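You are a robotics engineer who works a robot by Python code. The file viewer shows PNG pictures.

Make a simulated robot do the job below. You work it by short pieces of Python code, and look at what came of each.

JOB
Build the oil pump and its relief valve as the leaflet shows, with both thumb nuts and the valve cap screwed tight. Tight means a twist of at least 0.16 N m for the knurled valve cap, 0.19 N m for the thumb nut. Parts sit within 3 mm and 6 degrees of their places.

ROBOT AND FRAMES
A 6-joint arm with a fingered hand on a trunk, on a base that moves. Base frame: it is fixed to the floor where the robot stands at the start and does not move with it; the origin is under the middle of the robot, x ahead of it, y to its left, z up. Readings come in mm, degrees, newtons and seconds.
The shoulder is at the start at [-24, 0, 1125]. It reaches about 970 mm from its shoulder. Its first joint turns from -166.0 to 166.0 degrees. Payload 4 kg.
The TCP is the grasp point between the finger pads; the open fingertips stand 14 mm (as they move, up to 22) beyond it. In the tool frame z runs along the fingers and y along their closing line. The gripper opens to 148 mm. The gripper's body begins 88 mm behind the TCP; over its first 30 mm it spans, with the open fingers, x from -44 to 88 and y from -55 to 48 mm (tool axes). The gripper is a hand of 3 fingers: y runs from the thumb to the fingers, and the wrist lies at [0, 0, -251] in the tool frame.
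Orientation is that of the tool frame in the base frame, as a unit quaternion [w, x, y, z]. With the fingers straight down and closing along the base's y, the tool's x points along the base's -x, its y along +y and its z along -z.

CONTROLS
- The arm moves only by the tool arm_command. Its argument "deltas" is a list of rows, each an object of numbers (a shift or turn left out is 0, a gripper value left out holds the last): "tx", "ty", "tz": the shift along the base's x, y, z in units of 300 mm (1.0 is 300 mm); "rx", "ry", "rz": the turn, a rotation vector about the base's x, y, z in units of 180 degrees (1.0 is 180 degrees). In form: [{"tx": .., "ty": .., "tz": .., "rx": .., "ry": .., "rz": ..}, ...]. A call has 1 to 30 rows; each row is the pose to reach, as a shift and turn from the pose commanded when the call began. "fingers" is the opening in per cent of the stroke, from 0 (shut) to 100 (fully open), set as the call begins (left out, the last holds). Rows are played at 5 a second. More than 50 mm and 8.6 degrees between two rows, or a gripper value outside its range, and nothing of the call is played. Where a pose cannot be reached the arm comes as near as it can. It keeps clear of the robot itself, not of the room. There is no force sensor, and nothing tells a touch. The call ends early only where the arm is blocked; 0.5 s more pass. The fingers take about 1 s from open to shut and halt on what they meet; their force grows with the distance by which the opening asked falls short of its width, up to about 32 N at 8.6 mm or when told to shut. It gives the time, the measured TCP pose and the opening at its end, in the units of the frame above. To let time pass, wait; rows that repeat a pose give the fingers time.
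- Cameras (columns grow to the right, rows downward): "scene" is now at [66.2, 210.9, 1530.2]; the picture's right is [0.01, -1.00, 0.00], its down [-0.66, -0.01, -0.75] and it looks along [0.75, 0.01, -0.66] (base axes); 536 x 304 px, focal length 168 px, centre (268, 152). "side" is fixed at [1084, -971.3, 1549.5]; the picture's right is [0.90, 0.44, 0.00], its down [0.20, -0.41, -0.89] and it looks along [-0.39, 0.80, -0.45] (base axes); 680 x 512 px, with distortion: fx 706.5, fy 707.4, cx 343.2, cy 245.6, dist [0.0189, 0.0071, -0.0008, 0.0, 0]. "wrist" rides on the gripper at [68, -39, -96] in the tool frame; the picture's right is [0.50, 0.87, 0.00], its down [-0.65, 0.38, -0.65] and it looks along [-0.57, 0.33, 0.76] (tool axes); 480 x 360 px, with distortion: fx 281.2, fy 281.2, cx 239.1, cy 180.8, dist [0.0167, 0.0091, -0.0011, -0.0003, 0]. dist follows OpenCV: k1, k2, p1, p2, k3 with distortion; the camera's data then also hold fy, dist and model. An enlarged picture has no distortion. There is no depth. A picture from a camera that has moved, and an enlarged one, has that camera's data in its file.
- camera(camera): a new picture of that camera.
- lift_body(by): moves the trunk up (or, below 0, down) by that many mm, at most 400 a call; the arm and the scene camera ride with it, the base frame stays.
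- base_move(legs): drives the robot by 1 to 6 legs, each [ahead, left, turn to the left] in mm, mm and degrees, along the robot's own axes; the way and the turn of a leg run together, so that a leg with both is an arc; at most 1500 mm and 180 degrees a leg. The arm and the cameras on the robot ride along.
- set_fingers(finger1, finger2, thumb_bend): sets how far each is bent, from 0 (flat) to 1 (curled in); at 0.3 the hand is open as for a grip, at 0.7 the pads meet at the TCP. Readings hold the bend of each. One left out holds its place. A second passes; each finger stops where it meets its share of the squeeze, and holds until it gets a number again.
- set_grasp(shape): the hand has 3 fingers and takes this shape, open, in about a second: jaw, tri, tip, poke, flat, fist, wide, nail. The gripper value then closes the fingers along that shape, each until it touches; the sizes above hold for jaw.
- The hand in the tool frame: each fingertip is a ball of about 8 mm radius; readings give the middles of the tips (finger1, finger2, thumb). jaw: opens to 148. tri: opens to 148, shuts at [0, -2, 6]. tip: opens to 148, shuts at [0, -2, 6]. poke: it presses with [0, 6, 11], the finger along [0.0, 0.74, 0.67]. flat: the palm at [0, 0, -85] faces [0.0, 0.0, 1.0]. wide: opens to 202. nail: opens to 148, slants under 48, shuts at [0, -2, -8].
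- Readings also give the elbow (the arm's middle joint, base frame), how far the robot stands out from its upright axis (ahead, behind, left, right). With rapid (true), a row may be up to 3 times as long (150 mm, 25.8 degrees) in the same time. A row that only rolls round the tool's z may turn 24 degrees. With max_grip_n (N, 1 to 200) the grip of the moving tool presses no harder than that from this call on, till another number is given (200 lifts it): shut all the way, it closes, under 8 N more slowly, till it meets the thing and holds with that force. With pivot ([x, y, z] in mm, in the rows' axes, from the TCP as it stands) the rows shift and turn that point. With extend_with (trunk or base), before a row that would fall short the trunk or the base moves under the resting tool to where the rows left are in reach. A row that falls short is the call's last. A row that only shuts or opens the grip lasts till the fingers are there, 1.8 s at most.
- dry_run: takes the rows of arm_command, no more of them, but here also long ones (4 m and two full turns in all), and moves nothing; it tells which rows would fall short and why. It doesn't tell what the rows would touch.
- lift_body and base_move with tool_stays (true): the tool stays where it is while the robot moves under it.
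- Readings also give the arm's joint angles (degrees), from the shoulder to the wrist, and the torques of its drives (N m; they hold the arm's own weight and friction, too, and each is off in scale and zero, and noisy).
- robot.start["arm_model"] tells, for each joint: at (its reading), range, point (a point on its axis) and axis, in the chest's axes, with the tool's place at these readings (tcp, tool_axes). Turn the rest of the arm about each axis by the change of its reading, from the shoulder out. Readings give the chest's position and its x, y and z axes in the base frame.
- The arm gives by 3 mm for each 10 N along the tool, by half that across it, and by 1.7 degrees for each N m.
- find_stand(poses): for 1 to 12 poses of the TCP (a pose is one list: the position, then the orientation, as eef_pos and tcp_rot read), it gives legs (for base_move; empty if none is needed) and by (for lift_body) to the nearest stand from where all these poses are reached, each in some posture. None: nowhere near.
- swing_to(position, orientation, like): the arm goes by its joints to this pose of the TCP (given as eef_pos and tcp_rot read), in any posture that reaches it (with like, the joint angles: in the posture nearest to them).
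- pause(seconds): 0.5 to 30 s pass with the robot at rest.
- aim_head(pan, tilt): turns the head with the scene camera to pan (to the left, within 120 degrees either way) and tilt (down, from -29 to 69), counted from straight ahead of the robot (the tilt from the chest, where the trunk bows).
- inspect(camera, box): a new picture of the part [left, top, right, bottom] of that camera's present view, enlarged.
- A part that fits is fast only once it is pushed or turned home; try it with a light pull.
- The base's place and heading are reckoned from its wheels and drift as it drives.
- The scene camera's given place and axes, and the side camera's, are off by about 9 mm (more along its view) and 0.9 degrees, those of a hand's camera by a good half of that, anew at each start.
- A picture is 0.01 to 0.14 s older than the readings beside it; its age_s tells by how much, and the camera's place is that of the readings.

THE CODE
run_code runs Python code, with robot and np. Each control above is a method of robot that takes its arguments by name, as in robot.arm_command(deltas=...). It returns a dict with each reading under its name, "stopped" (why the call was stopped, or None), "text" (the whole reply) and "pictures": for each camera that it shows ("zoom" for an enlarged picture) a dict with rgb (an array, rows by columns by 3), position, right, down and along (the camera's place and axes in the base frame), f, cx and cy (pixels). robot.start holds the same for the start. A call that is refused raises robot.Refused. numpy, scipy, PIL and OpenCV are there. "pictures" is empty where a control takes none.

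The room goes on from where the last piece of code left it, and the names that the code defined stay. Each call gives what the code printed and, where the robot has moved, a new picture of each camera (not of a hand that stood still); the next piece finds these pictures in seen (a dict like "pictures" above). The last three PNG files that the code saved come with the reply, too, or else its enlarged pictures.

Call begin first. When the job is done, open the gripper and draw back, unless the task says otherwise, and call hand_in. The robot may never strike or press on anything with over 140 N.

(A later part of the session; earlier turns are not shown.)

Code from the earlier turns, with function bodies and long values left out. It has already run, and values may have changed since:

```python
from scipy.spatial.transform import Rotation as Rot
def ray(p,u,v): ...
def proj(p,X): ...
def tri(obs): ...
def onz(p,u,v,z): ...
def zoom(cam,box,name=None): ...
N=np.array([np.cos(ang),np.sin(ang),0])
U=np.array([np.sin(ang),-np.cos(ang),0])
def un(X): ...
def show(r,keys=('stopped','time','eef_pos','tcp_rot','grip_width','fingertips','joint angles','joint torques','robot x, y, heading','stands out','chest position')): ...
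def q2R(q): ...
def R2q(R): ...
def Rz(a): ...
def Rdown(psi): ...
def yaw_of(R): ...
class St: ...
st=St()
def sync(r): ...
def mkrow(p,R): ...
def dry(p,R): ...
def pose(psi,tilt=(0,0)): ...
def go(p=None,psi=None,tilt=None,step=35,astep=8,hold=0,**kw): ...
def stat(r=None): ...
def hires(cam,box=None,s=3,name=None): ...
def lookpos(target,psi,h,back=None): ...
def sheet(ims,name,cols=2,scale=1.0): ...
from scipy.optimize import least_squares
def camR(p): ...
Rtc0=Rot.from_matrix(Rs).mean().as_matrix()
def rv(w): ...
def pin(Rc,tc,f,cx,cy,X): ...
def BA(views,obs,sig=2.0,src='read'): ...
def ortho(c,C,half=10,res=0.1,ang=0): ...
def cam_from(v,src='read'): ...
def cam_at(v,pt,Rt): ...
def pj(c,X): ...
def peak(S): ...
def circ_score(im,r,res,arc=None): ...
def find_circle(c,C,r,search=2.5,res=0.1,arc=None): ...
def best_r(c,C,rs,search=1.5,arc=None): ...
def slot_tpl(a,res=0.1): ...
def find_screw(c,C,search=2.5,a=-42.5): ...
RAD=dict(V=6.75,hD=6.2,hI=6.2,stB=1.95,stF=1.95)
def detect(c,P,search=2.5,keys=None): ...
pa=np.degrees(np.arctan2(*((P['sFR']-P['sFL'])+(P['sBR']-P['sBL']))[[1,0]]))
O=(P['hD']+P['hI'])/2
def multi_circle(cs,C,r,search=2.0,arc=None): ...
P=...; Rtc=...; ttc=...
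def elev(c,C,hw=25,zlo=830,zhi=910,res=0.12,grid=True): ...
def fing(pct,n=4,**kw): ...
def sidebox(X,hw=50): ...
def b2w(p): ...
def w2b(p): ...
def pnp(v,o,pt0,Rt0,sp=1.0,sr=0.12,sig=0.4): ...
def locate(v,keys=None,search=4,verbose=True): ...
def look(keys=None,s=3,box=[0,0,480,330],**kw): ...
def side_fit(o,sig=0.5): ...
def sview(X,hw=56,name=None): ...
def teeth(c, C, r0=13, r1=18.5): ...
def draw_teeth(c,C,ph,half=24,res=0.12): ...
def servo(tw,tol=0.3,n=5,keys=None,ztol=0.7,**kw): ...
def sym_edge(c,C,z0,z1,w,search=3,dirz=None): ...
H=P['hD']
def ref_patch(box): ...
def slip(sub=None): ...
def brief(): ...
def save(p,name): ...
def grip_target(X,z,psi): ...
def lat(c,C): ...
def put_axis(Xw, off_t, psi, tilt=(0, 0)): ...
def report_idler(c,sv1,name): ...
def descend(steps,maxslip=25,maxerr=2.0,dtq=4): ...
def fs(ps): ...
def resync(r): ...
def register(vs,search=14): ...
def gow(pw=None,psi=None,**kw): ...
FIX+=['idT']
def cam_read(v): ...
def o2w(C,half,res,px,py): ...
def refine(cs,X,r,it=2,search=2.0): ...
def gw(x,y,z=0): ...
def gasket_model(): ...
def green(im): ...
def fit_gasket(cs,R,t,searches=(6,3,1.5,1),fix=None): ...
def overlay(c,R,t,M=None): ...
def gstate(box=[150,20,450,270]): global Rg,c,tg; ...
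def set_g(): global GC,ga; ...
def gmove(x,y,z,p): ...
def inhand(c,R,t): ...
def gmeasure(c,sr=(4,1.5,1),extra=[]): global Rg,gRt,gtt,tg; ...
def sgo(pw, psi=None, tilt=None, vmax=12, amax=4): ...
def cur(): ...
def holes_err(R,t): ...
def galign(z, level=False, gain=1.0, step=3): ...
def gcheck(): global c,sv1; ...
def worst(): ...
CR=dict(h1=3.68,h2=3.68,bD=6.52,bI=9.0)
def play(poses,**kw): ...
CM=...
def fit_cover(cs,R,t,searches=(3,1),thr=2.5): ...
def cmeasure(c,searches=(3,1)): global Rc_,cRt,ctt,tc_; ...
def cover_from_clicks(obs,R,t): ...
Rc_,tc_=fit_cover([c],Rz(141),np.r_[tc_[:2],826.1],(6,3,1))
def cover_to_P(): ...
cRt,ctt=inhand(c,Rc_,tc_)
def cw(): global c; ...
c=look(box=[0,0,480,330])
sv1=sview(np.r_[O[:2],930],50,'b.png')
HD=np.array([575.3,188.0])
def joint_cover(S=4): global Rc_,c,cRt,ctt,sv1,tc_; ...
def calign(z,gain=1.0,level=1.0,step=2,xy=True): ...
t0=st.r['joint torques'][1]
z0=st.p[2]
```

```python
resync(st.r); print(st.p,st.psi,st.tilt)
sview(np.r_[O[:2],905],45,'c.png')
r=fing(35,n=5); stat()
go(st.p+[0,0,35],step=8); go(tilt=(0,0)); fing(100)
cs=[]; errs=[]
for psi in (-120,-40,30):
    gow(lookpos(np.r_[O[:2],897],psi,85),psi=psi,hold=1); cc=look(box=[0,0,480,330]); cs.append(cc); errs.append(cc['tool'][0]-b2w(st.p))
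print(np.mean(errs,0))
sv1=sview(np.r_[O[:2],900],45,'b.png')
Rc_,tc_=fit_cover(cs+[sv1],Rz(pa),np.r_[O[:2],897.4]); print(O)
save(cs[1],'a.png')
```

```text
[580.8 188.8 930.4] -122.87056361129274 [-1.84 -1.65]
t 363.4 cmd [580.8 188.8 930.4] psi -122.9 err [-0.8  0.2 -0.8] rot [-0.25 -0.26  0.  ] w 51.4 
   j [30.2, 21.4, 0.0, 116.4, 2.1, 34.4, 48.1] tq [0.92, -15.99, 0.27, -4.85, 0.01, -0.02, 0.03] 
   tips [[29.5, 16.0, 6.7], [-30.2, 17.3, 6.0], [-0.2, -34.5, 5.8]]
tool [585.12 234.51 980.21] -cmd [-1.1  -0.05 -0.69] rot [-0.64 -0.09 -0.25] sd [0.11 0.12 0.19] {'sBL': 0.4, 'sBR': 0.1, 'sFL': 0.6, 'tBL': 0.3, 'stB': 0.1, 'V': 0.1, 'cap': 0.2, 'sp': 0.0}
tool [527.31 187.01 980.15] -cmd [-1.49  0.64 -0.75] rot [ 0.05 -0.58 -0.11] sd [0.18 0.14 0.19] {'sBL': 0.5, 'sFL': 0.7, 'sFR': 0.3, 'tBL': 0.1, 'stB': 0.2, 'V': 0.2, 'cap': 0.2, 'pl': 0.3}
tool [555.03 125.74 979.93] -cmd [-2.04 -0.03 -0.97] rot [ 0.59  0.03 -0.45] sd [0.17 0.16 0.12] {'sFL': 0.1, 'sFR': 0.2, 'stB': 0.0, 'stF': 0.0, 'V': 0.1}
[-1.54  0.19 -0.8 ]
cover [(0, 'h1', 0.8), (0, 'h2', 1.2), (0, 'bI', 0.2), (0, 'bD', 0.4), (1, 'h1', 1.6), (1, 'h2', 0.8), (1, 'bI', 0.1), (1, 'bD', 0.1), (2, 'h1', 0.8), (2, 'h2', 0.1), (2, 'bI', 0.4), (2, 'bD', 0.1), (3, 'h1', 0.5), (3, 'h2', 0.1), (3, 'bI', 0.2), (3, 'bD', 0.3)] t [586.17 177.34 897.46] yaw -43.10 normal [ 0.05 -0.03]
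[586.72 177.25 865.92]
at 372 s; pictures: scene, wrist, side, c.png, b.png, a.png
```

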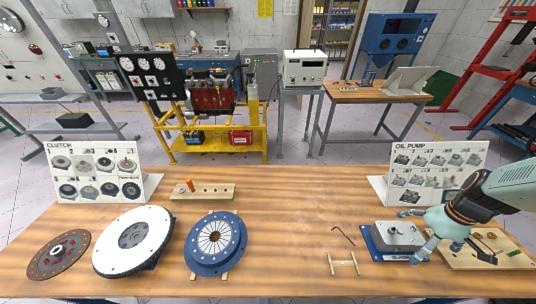

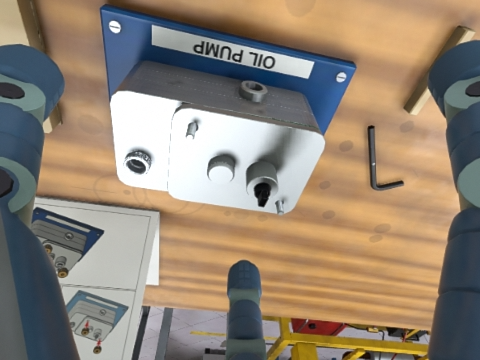

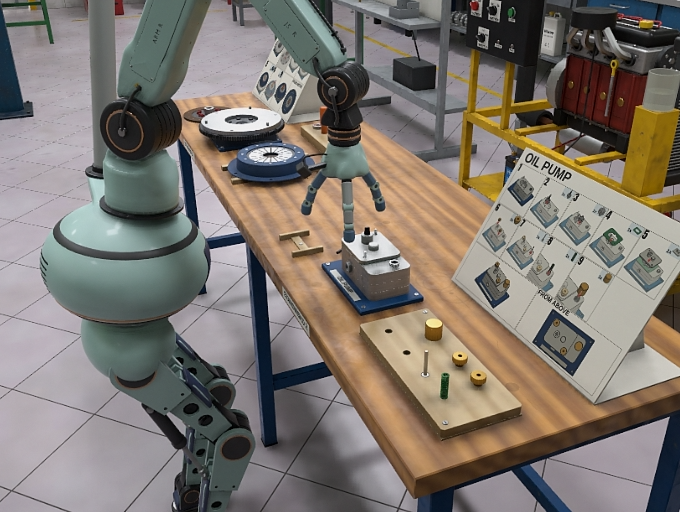

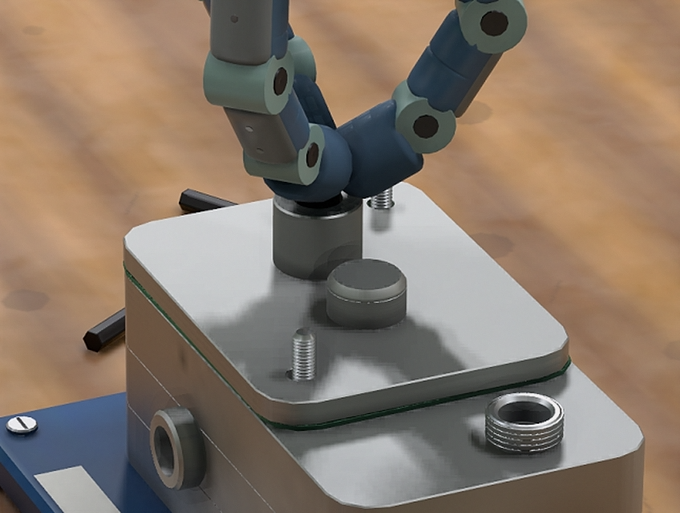

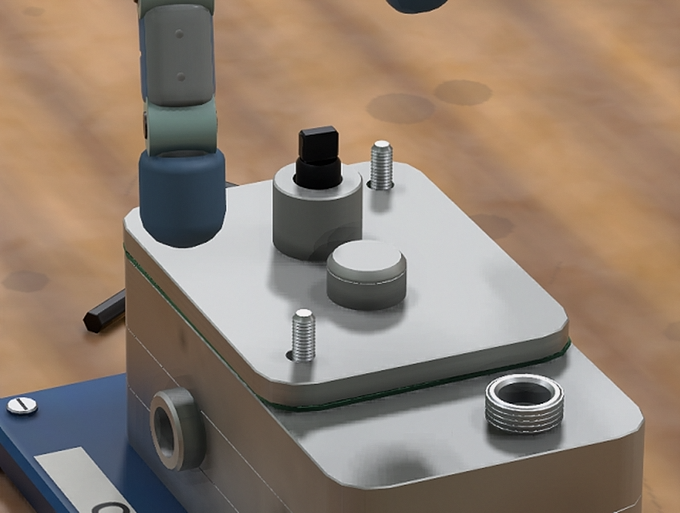

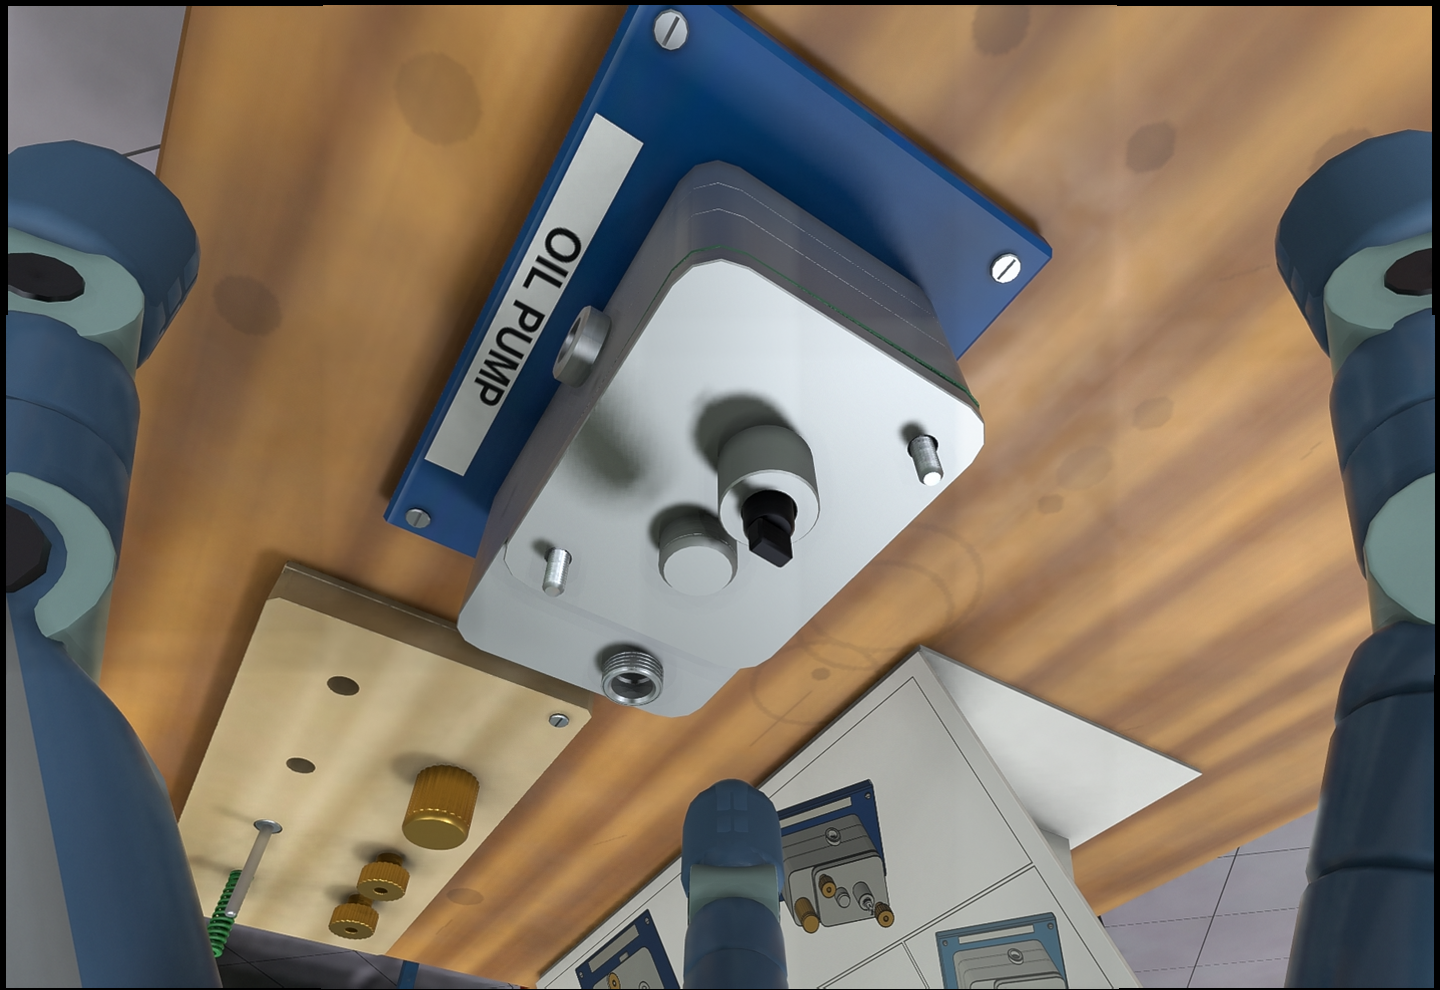

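```python
def fix_rot(w):
    st.R=rv(np.radians(w))@st.R; go(hold=1)
fix_rot([0.58,0.03,-0.25]); stat()
gow(np.r_[(U*150+N*530)[:2],1030],psi=-20,hold=1); stat()
p_before=(np.array(st.r['eef_pos']),st.r['robot x, y, heading'])
r=robot.base_move(legs=[[-110,0,0],[0,-380,0]]); show(r); resync(r); print(st.psi,st.tilt)
vs=[]
for psi,hh in [(-20,100),(-70,90),(-130,100),(30,100)]:
    gow(lookpos(np.r_[O[:2],890]+U*25,psi,hh),psi=psi,tilt=(0,0),hold=1); stat(); vs.append(hires('wrist',[0,0,480,330],3))
BIAS=register(vs)
save(vs[0],'a.png')
```

```text
t 373.1 cmd [560.49 126.66 980.54] psi 30.0 err [-1.19  0.84 -0.74] rot [-0.44 -0.12  0.11] w 146.7 
   j [39.8, 13.3, 0.0, 120.0, 6.8, 41.0, -117.8] tq [1.06, -13.53, 0.18, -5.29, -0.05, 0.03, 0.05] 
   tips [[70.7, 40.6, 5.9], [-70.5, 41.2, 5.9], [0.3, -81.8, 5.4]]
t 375.0 cmd [ 466.38  297.41 1028.54] psi -20.0 err [-0.68  0.49 -0.84] rot [-0.47 -0.03  0.05] w 146.7 
   j [11.1, 4.1, 0.0, 121.1, 1.4, 47.6, -35.1] tq [0.62, -12.39, 0.19, -5.56, 0.08, 0.06, 0.01] 
   tips [[70.7, 40.6, 5.9], [-70.5, 41.2, 5.9], [0.3, -81.8, 5.4]]
stopped : None
time : 379.5
eef_pos : [670.1, -45.6, 1027.6]
tcp_rot : [0.0, 0.169, 0.986, -0.003]
grip_width : 146.7
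fingertips : [[70.7, 40.6, 5.9], [-70.5, 41.2, 5.9], [0.3, -81.8, 5.4]]
joint angles : [11.2, 4.1, 0.0, 121.2, 1.5, 47.6, -35.4]
joint torques : [0.34, -12.03, 0.14, -5.68, 0.09, 0.05, 0.0]
robot x, y, heading : [371.5, -261.7, 47.0]
stands out : [438.0, 277.0, 332.0, 260.0]
chest position : [335.8, -300.3, 1129.6]
-19.45193135235293 [-0.34  0.06]
t 381.5 cmd [538.08 148.18 988.54] psi -20.0 err [-3.48  1.52  2.36] rot [-0.15 -0.21 -0.06] w 146.7 
   j [-20.8, 17.0, 0.0, 109.6, -4.1, 46.5, 0.8] tq [-0.1, -16.32, 0.14, -5.37, 0.11, -0.03, -0.02] 
   tips [[70.7, 40.6, 5.9], [-70.5, 41.2, 5.9], [0.3, -81.8, 5.4]]
t 383.3 cmd [560.34 200.85 978.54] psi -70.0 err [-0.24  0.95  1.06] rot [-0.22  0.29 -0.07] w 146.7 
   j [-20.1, 25.2, 0.0, 97.4, -3.1, 50.7, 49.1] tq [-1.13, -19.45, 0.26, -5.53, -0.03, -0.08, 0.04] 
   tips [[70.7, 40.6, 5.9], [-70.5, 41.2, 5.9], [0.3, -81.8, 5.4]]
t 385.2 cmd [620.71 230.87 988.54] psi -130.0 err [-1.81  0.83 -0.64] rot [-0.1   0.21 -0.12] w 146.7 
   j [-15.7, 31.4, 0.0, 84.2, -2.3, 57.5, 104.2] tq [-0.55, -20.67, 0.27, -6.26, 0.04, 0.01, 0.02] 
   tips [[70.7, 40.6, 5.9], [-70.5, 41.2, 5.9], [0.3, -81.8, 5.4]]
t 389.7 cmd [572.7   98.79 988.54] psi 30.0 err [-2.2  -0.09  0.46] rot [ 0.14 -0.08 -0.23] w 146.7 
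   j [-13.5, 13.2, 0.0, 115.8, -2.6, 43.6, -57.3] tq [-0.55, -14.66, 0.17, -5.42, -0.04, 0.11, 0.03] 
   tips [[70.7, 40.6, 5.9], [-70.5, 41.2, 5.9], [0.3, -81.8, 5.4]]
['sBL', 'sFR', 'tBL']
world [532.72 150.29 990.69] base [534.41 150.23 990.55] rot [-0.09 -0.06 -0.02] {'sBL': 0.0, 'sFR': 0.0, 'tBL': 0.0, 'stB': 0.0, 'stF': 0.1, 'V': 0.0, 'cap': 0.2, 'n1': 0.2}
['sBL', 'sFL', 'sFR', 'tBL']
world [557.75 201.85 980.08] base [560.34 201.73 979.82] rot [0.13 0.04 0.79] {'sBL': 0.3, 'sFL': 0.2, 'sFR': 0.2, 'tBL': 0.0, 'stB': 0.1, 'V': 0.1}
['sBL', 'sBR', 'sFL', 'tBL']
world [616.99 231.8  988.75] base [619.23 231.32 988.3 ] rot [ 0.1  -0.16  0.72] {'sBL': 0.1, 'sBR': 0.2, 'sFL': 0.3, 'tBL': 0.2, 'stB': 0.2, 'stF': 0.1, 'V': 0.2, 'cap': 0.2}
['sFL', 'sFR', 'tBL']
world [568.07 100.06 988.62] base [570.42  99.5  989.48] rot [-0.09  0.03  0.18] {'sFL': 0.1, 'sFR': 0.1, 'tBL': 0.1, 'stB': 0.1, 'stF': 0.0, 'V': 0.2}
Wy 0.4185633505791357 Wt [-0.95 -3.86 -0.01] bias [-1.86  1.    1.  ] [[0.4, 0.0, 0.1], [-0.2, -0.1, 0.3], [0.4, -0.2, 0.5], [-0.7, 0.3, -0.9]]
at 390 s; pictures: scene, wrist, side, a.png
```

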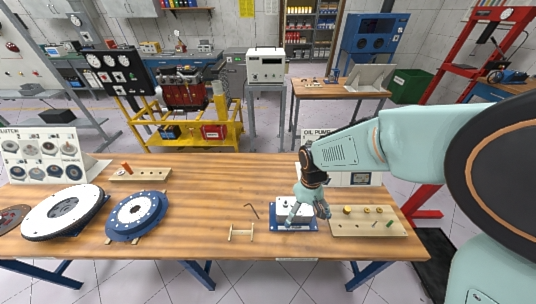

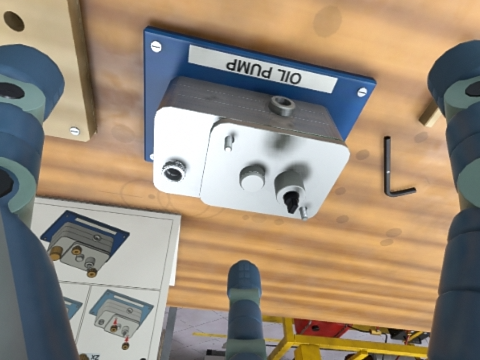

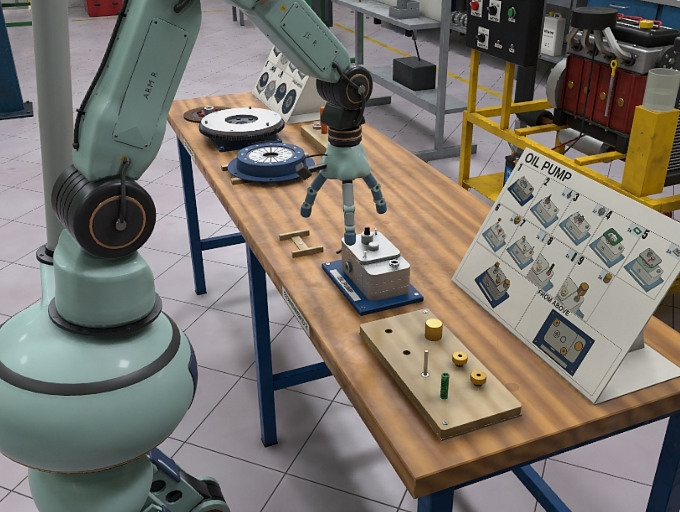

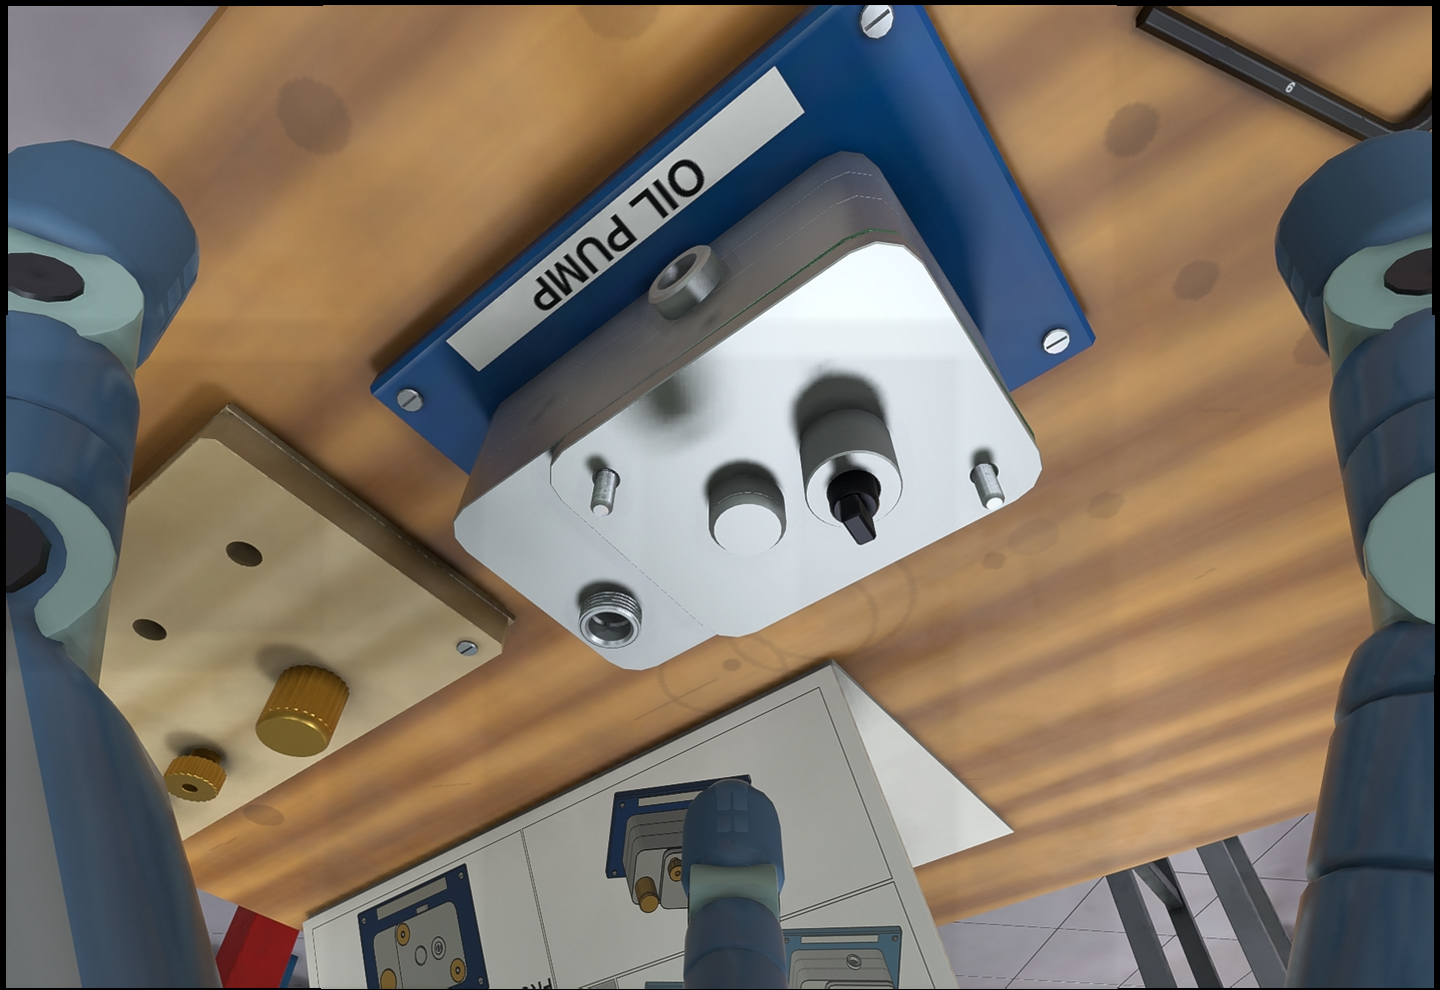

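```python
import types
def pnp(v,o,pt0,Rt0,sp=1.0,sr=0.12,sig=0.4):
    ks=list(o); X=np.array([P[k] for k in ks]); uv=np.array([o[k] for k in ks]); srv=np.radians([sr,sr,max(sr,0.5)])
    def f(x):
        Rt=rv(x[:3])@Rt0; pt=pt0+x[3:]
        return np.r_[((pin(Rt@Rtc,pt+Rt@ttc,v['f'],v['cx'],v['cy'],X)-uv)/sig).ravel(),x[:3]/srv,x[3:]/sp]
    s=least_squares(f,np.zeros(6),loss='soft_l1',x_scale=[0.002]*3+[1]*3)
    s=least_squares(f,s.x,loss='cauchy',f_scale=2,x_scale=[0.002]*3+[1]*3)
    e=np.linalg.norm(s.fun[:2*len(ks)].reshape(-1,2),axis=1)*sig
    sd=np.sqrt(np.diag(np.linalg.inv(s.jac.T@s.jac)))[3:]
    return cam_at(v,pt0+s.x[3:],rv(s.x[:3])@Rt0),dict(zip(ks,e)),sd
cc=[locate(v) for v in vs]
Rc_,tc_=fit_cover(cc,Rc_,tc_,(1,1)); cover_to_P()
P['bI'],e=multi_circle(cc,P['cbI'],9.0); RAD['bI']=9.0; print(P['bI'],e); FIX.append('bI')
P['bD'],e=multi_circle(cc,P['cbD'],11.05); RAD['bD']=11.05; print(P['bD'],e); FIX.append('bD')
# the empty gear holes in the tray are good fixed marks too
for k,X in (('tD',P['drH']),('tI',P['idH'])):
    cs=[cc[0],cc[1],cc[2]]; print(best_r(cc[1],np.r_[X[:2],839],np.arange(6,7.2,0.15)))
    P[k],e=refine(cs,np.r_[X[:2],839],6.45); RAD[k]=6.45; print(P[k],e); FIX.append(k)
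sheet([ortho(q,np.r_[H[:2],931],8,0.04,pa) for q in cc],'c.png',4)
gow(np.r_[P['n1'][:2],960],psi=3); fing(26)
T=np.r_[P['n1'][:2],858.5]
gow(T+[0,0,20],step=15); gow(T,step=5,hold=1)
c=servo(T,tol=0.45,n=6)
save(c,'a.png'); sview(P['n1'],45,'b.png');
```

```text
tool [532.71 150.26 990.67] -cmd [-3.33  2.01  2.14] rot [-0.28 -0.27 -0.53] sd [0.14 0.15 0.15] {'sBL': 0.1, 'sFR': 0.1, 'tBL': 0.1, 'stB': 0.1, 'stF': 0.1, 'V': 0.0, 'cap': 0.2, 'n1': 0.2}
tool [557.76 201.88 980.02] -cmd [-0.14  0.81  1.49] rot [-0.25  0.39  0.23] sd [0.13 0.12 0.14] {'sBL': 0.1, 'sFL': 0.2, 'sFR': 0.2, 'tBL': 0.1, 'stB': 0.2, 'V': 0.1}
tool [617.06 231.87 988.73] -cmd [-0.99  0.33  0.2 ] rot [-0.1   0.18  0.12] sd [0.13 0.13 0.14] {'sBL': 0.1, 'sBR': 0.2, 'sFL': 0.2, 'tBL': 0.2, 'stB': 0.2, 'stF': 0.1, 'V': 0.1, 'cap': 0.2}
tool [568.05  99.98 988.63] -cmd [-2.95  0.87  0.1 ] rot [ 0.1  -0.1  -0.65] sd [0.14 0.18 0.12] {'sFL': 0.1, 'sFR': 0.1, 'tBL': 0.1, 'stB': 0.1, 'stF': 0.1, 'V': 0.2}
cover [(0, 'h1', 0.6), (0, 'h2', 0.6), (0, 'bI', 0.3), (0, 'bD', 0.1), (1, 'h1', 1.1), (1, 'h2', 0.9), (1, 'bI', 0.1), (1, 'bD', 0.1), (2, 'h1', 0.3), (2, 'h2', 0.8), (2, 'bI', 0.3), (2, 'bD', 0.4), (3, 'h1', 0.9), (3, 'h2', 0.1), (3, 'bI', 0.4), (3, 'bD', 0.1)] t [586.18 177.37 897.45] yaw -43.15 normal [0.1  0.09]
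[597.85 166.5  908.41] [0.03 0.02 0.02 0.02]
[574.59 188.41 914.87] [0.23 0.26 0.28 0.62]
[(6.0, 3.61), (6.15, 4.17), (6.3, 5.07), (6.45, 5.52), (6.6, 5.52), (6.75, 5.03), (6.9, 4.04), (7.05, 3.5), (7.2, 3.09)]
[700.28  -9.47 838.81] [0.02 0.05 0.03]
[(6.0, 3.68), (6.15, 4.15), (6.3, 4.72), (6.45, 5.02), (6.6, 4.99), (6.75, 4.66), (6.9, 4.0), (7.05, 3.25), (7.2, 3.03)]
[751.67 -57.02 838.81] [0.04 0.08 0.04]
tool [841.19 -55.46 858.28] -cmd [-2.87 -1.02  0.79] rot [-0.33 -0.07 -0.34] sd [0.12 0.08 0.19] {'n1': 0.0, 'pl': 0.0}
tool [842.61 -54.42 858.13] -cmd [-2.45 -1.99  0.41] rot [-0.32 -0.08 -0.35] sd [0.11 0.08 0.18] {'n1': 0.0, 'pl': 0.0}
tool [842.26 -52.7  858.12] -cmd [-2.47 -1.06  0.11] rot [-0.27 -0.09 -0.37] sd [0.11 0.07 0.17] {'n1': 0.0, 'pl': 0.0}
tool [841.57 -53.11 858.05] -cmd [-3.11 -0.87 -0.27] rot [-0.28 -0.04 -0.39] sd [0.11 0.07 0.18] {'n1': 0.0, 'pl': 0.0}
tool [842.33 -53.77 859.14] -cmd [-2.85 -1.27  0.47] rot [-0.32 -0.08 -0.34] sd [0.11 0.07 0.18] {'n1': 0.0, 'pl': 0.0}
servo err [ 0.14 -0.33  0.64]
at 400 s; pictures: scene, wrist, side, c.png, a.png, b.png
```

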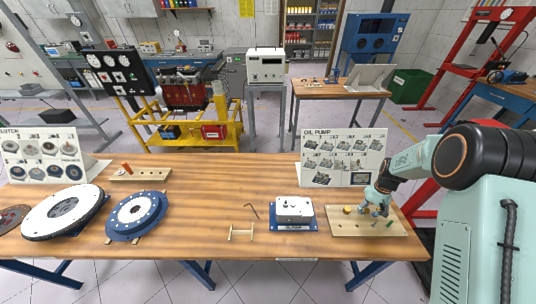

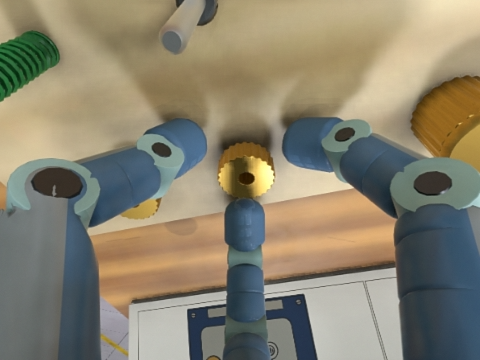

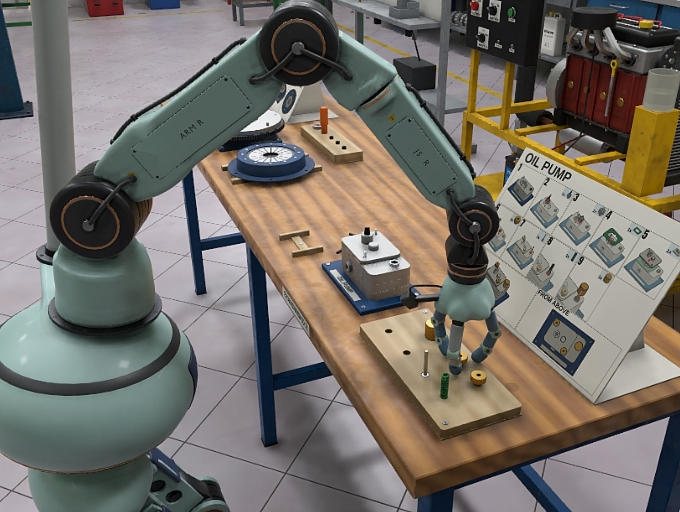

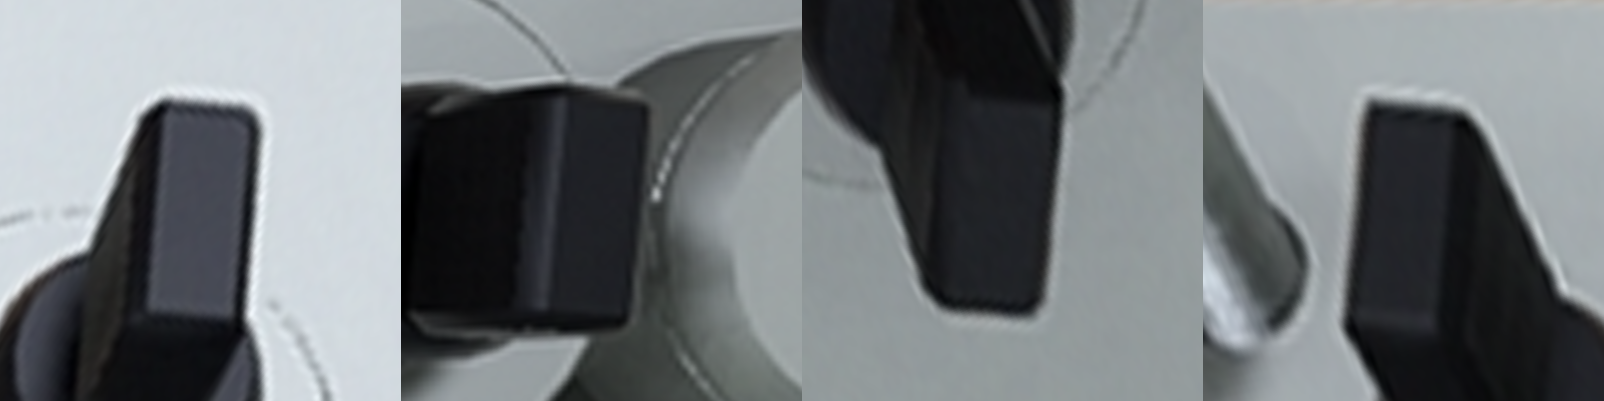

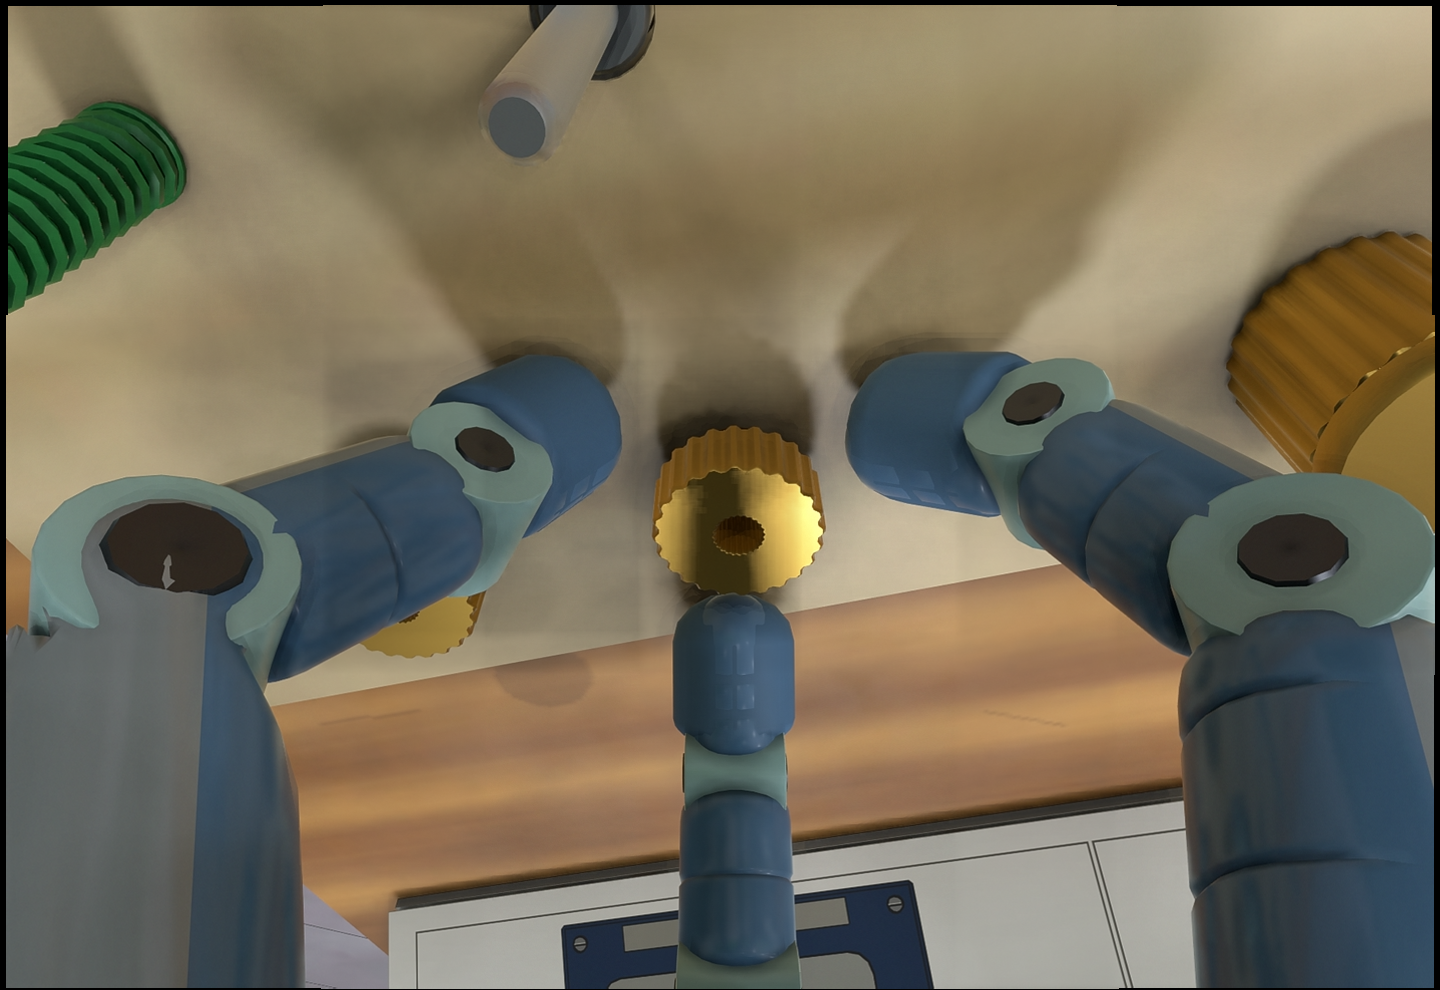

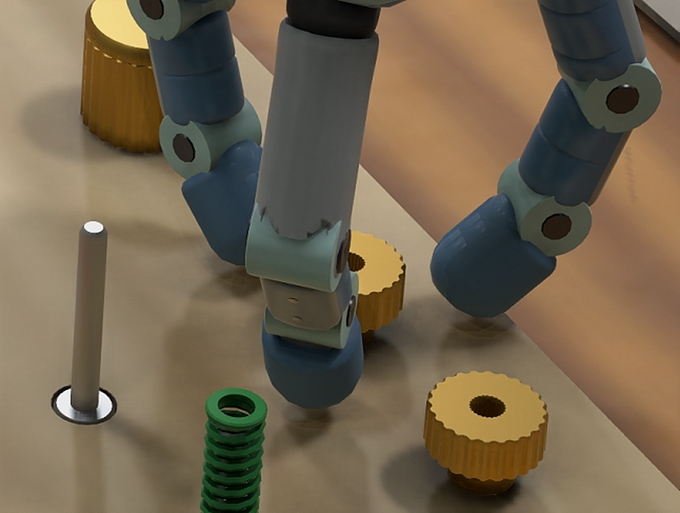

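```python
FIX.remove('bD'); FIX.remove('n1')
go(st.p+[0,0,-1.5],hold=1)
r=fing(13.5,n=6); stat()
c=look(FIX+['n1']); pt,Rt=c['tool']; nut_t=Rt.T@(P['n1']-pt); print(nut_t)
go(st.p+[0,0,10],step=3); gow(np.r_[P['n1'][:2],965],step=20); stat()
SF=P['stF']
sgo(np.r_[SF[:2],960],psi=23,vmax=25); gow(np.r_[SF[:2],938],step=6,hold=1); stat()
c=look(); pt,Rt=c['tool']; X0=pt+Rt@nut_t
sv1=sview(np.r_[SF[:2],920],40,'b.png')
X,s=find_circle(c,X0,3.6); print(X-X0,s,X-SF)
C=np.r_[SF[:2],X0[2]]
sheet([elev(sv1,C,22,895,950,0.08),elev(c,C,22,895,950,0.08)],'a.png',2); save(c,'c.png')
```

```text
t 402.6 cmd [845.75 -54.82 857.18] psi 2.6 err [-1.45  0.12 -0.78] rot [-0.34 -0.12  0.17] w 22.6 
   j [22.8, 39.3, 0.0, 96.0, 4.3, 37.9, -71.6] tq [1.11, -21.37, 0.25, -5.28, 0.0, 0.02, 0.04] 
   tips [[14.9, 8.6, 4.9], [-14.8, 9.5, 5.4], [0.2, -17.2, 4.9]]
tool [842.39 -53.39 855.46] -cmd [-2.78 -0.89 -1.71] rot [-0.35  0.02  0.17] sd [0.11 0.08 0.17] {'pl': 0.0, 'n1': 0.0}
[ 0.2  -0.05 -1.35]
t 405.4 cmd [844.62 -56.76 964.  ] psi 2.6 err [-3.22  0.56 -0.9 ] rot [-0.34 -0.24  0.17] w 22.9 
   j [23.4, 28.4, 0.0, 95.0, 3.6, 49.7, -71.1] tq [1.29, -19.91, 0.14, -6.13, 0.04, 0.11, -0.01] 
   tips [[16.1, 7.6, 5.1], [-14.8, 9.5, 5.4], [0.2, -17.2, 4.9]]
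t 410.7 cmd [600.3  125.85 937.  ] psi 22.6 err [-1.5   1.65  1.5 ] rot [ 0.16 -0.2  -0.21] w 23.2 
   j [-12.0, 22.7, 0.0, 110.2, -2.5, 39.4, -51.5] tq [-0.28, -17.66, 0.13, -4.98, 0.02, -0.01, 0.0] 
   tips [[15.4, 8.8, 5.2], [-14.8, 9.5, 5.4], [0.2, -17.2, 4.9]]
tool [595.79 128.13 938.61] -cmd [-2.62  1.76  1.62] rot [-0.29 -0.11 -0.54] sd [0.1  0.17 0.08] {'sFL': 0.4, 'sFR': 0.1, 'tBL': 0.3, 'stB': 0.3, 'stF': 3.8}
[0.04 0.03 0.  ] 7.715721 [-0.89  0.67 30.02]
at 411 s; pictures: scene, wrist, side, b.png, a.png, c.png
```

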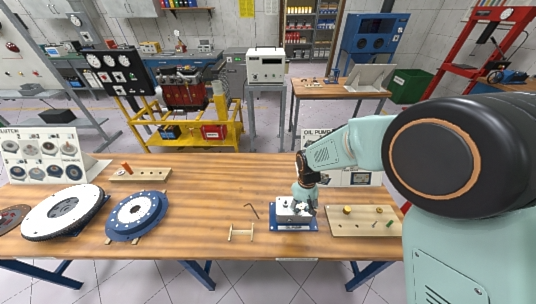

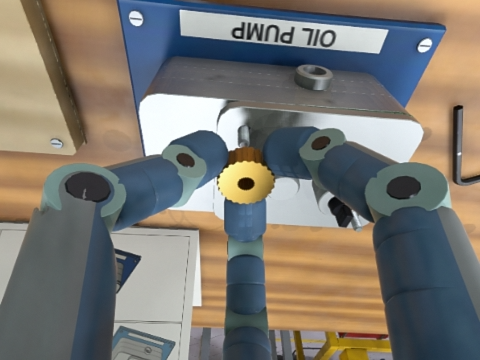

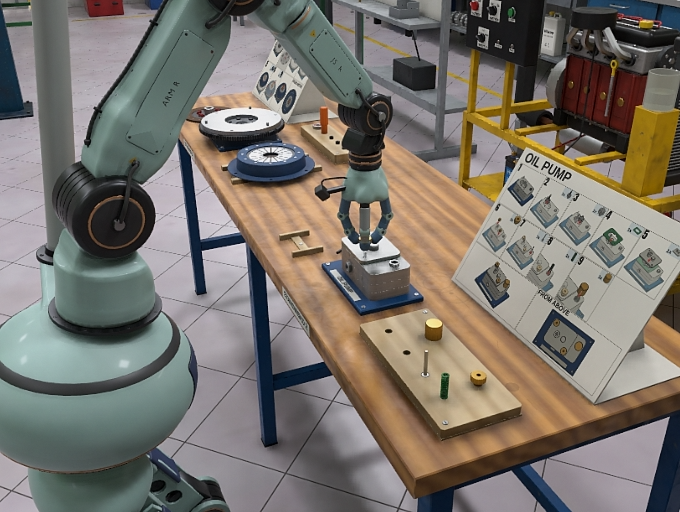

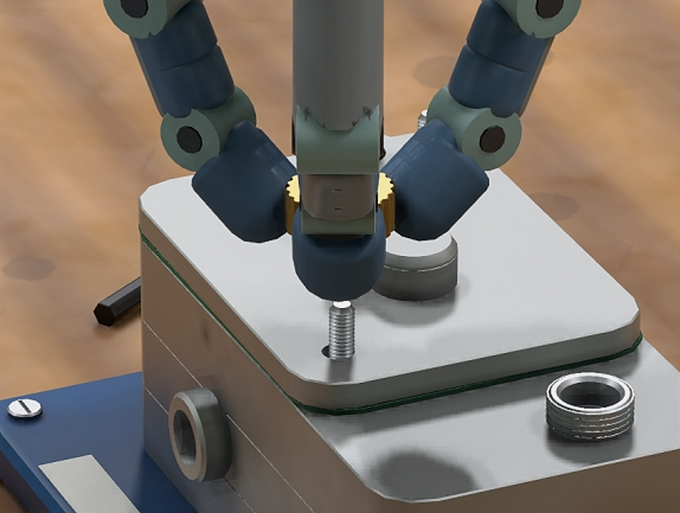

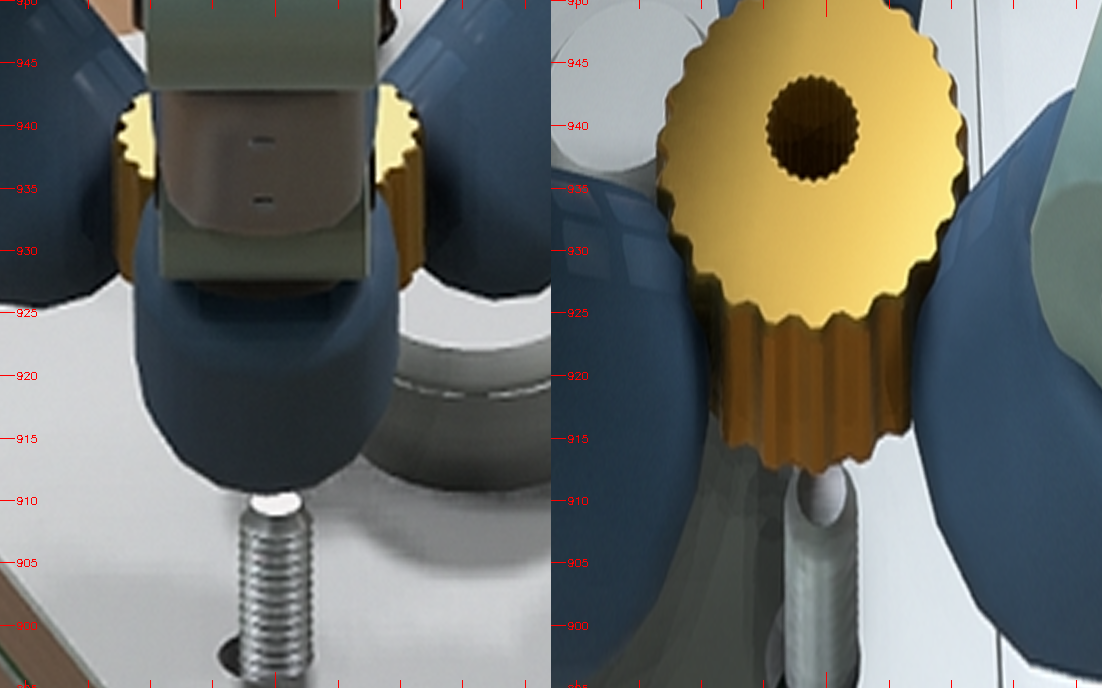

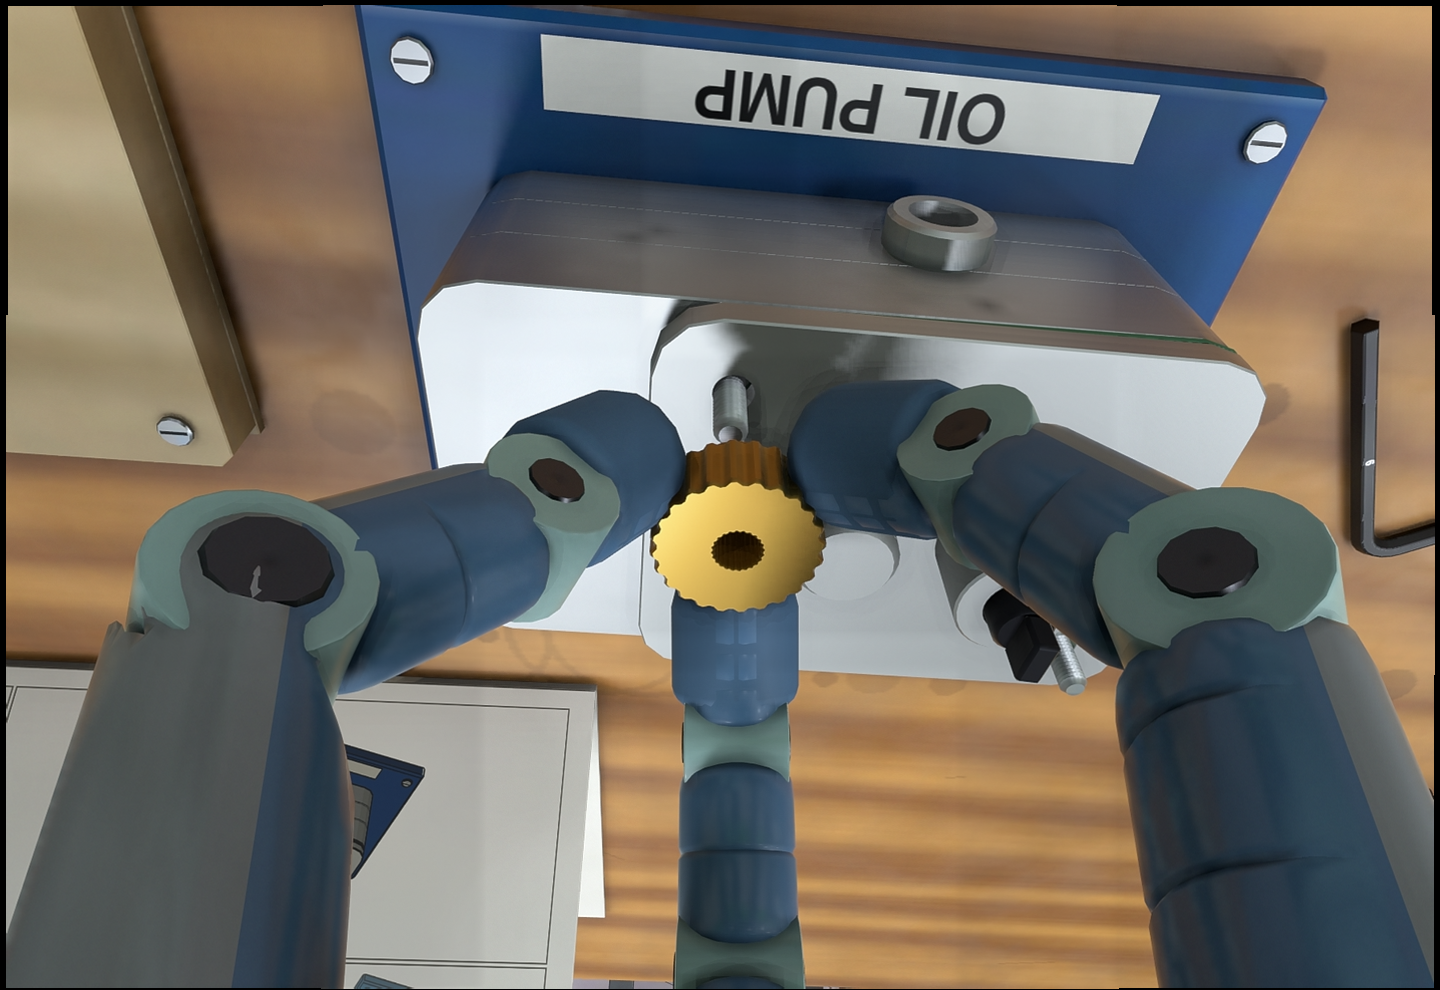

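```python
def settle(): st.r=robot.pause(seconds=0.5)
_look=look
def look(*a,**k):
    settle(); return _look(*a,**k)
def nut_now(c,r=3.6):
    pt,Rt=c['tool']; X0=pt+Rt@nut_t; X,s=find_circle(c,X0,r,2.5); return X,X-X0,s
T=np.r_[SF[:2],929.5]-Rdown(23)@np.r_[nut_t[:2],0]
go(st.p+T-c['tool'][0],step=3,hold=1)
keys=[k for k in FIX if k!='stF']
c=servo(T,tol=0.4,n=6,keys=keys); print(nut_now(c))
ref_patch([208,150,288,210]); st.sub=(160,140,300,260); save(st.ref,'c.png')
t0=np.mean([st.r['joint torques'][1]]); z0=st.p[2]
for i in range(12):
    go(st.p+[0,0,-1.5],step=0.75); brief(); s=slip(); print(s)
    if st.r['joint torques'][1]-t0>1.8 or abs(s[1])>12: break
c=look(keys); print(nut_now(c))
sv1=sview(np.r_[SF[:2],915],40,'b.png'); save(c,'a.png')
```

```text
tool [596.75 126.89 928.78] -cmd [-2.59  1.14  0.89] rot [ 0.13 -0.18 -0.46] sd [0.07 0.13 0.06] {'sFL': 0.2, 'sFR': 0.2, 'tBL': 0.1, 'stB': 0.1, 'bI': 0.1}
tool [597.43 127.68 928.65] -cmd [-1.87  1.32  0.04] rot [ 0.13 -0.18 -0.47] sd [0.07 0.13 0.06] {'sFL': 0.1, 'sFR': 0.1, 'tBL': 0.0, 'stB': 0.1, 'bI': 0.1}
tool [596.65 128.33 929.49] -cmd [-2.08  2.11  0.19] rot [ 0.16 -0.19 -0.47] sd [0.07 0.14 0.06] {'sFL': 0.1, 'sFR': 0.1, 'tBL': 0.0, 'stB': 0.1, 'bI': 0.2}
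tool [596.76 127.03 929.39] -cmd [-2.03  1.48  0.09] rot [ 0.09 -0.16 -0.48] sd [0.08 0.14 0.06] {'sFL': 0.1, 'sFR': 0.1, 'tBL': 0.1, 'stB': 0.2, 'bI': 0.2}
tool [596.78 127.04 929.36] -cmd [-1.97  1.11 -0.03] rot [ 0.09 -0.17 -0.47] sd [0.08 0.14 0.06] {'sFL': 0.2, 'sFR': 0.1, 'tBL': 0.1, 'stB': 0.3, 'bI': 0.1}
tool [596.78 127.04 929.36] -cmd [-1.93  0.75 -0.15] rot [ 0.09 -0.17 -0.47] sd [0.08 0.14 0.06] {'sFL': 0.2, 'sFR': 0.1, 'tBL': 0.1, 'stB': 0.3, 'bI': 0.1}
servo err [ 0.06 -0.46 -0.14]
(array([596.78, 127.05, 930.71]), array([0.17, 0.14, 0.  ]), np.float32(7.727613))
z cmd 928.0 err [-0.79  0.43  0.69] tq [-0.5, -17.55, 0.26, -5.14, 0.02, 0.02, 0.03] w 22.9 [-0.  0.  1.]
z cmd 926.5 err [-2.19  1.43  0.49] tq [-0.42, -17.8, 0.17, -4.97, 0.01, -0.01, 0.06] w 23.0 [-3.93  3.54  0.98]
z cmd 925.0 err [-0.89 -0.07  0.89] tq [-0.3, -18.06, 0.12, -5.23, 0.02, 0.05, 0.0] w 22.9 [-3.95  3.55  0.98]
z cmd 923.5 err [-1.19  1.13  0.79] tq [-0.28, -17.84, 0.02, -5.12, 0.02, 0.01, 0.04] w 22.0 [-9.99 -6.52  0.96]
z cmd 922.0 err [-2.19  1.83  1.09] tq [-0.3, -17.76, 0.3, -5.02, -0.02, -0.05, 0.04] w 23.1 [-6.59 -1.16  0.99]
z cmd 920.5 err [-0.99  0.23  0.89] tq [-0.39, -17.54, 0.07, -4.83, 0.02, -0.03, 0.02] w 23.3 [-4.38  1.56  0.99]
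z cmd 919.0 err [-0.99  0.43  0.09] tq [-0.05, -17.79, 0.16, -4.9, -0.01, -0.06, 0.03] w 23.3 [-4.78  0.83  0.99]
z cmd 917.5 err [-2.69  0.83  1.29] tq [0.02, -17.0, 0.12, -4.83, -0.16, -0.12, 0.06] w 23.2 [-0.08  0.69  0.99]
z cmd 916.0 err [-1.19 -0.07  0.79] tq [-0.21, -15.93, 0.26, -3.91, -0.06, 0.0, 0.05] w 23.3 [-0.46  3.75  0.99]
tool [596.36 127.21 917.57] -cmd [-2.34  0.92  1.56] rot [ 0.15 -0.22 -0.45] sd [0.06 0.12 0.06] {'sFL': 0.0, 'sFR': 0.1, 'tBL': 0.1, 'stB': 0.1, 'bI': 0.1}
(array([596.77, 127.71, 918.91]), array([0.58, 0.62, 0.  ]), np.float32(7.1834745))
at 424 s; pictures: scene, wrist, side, c.png, b.png, a.png
```

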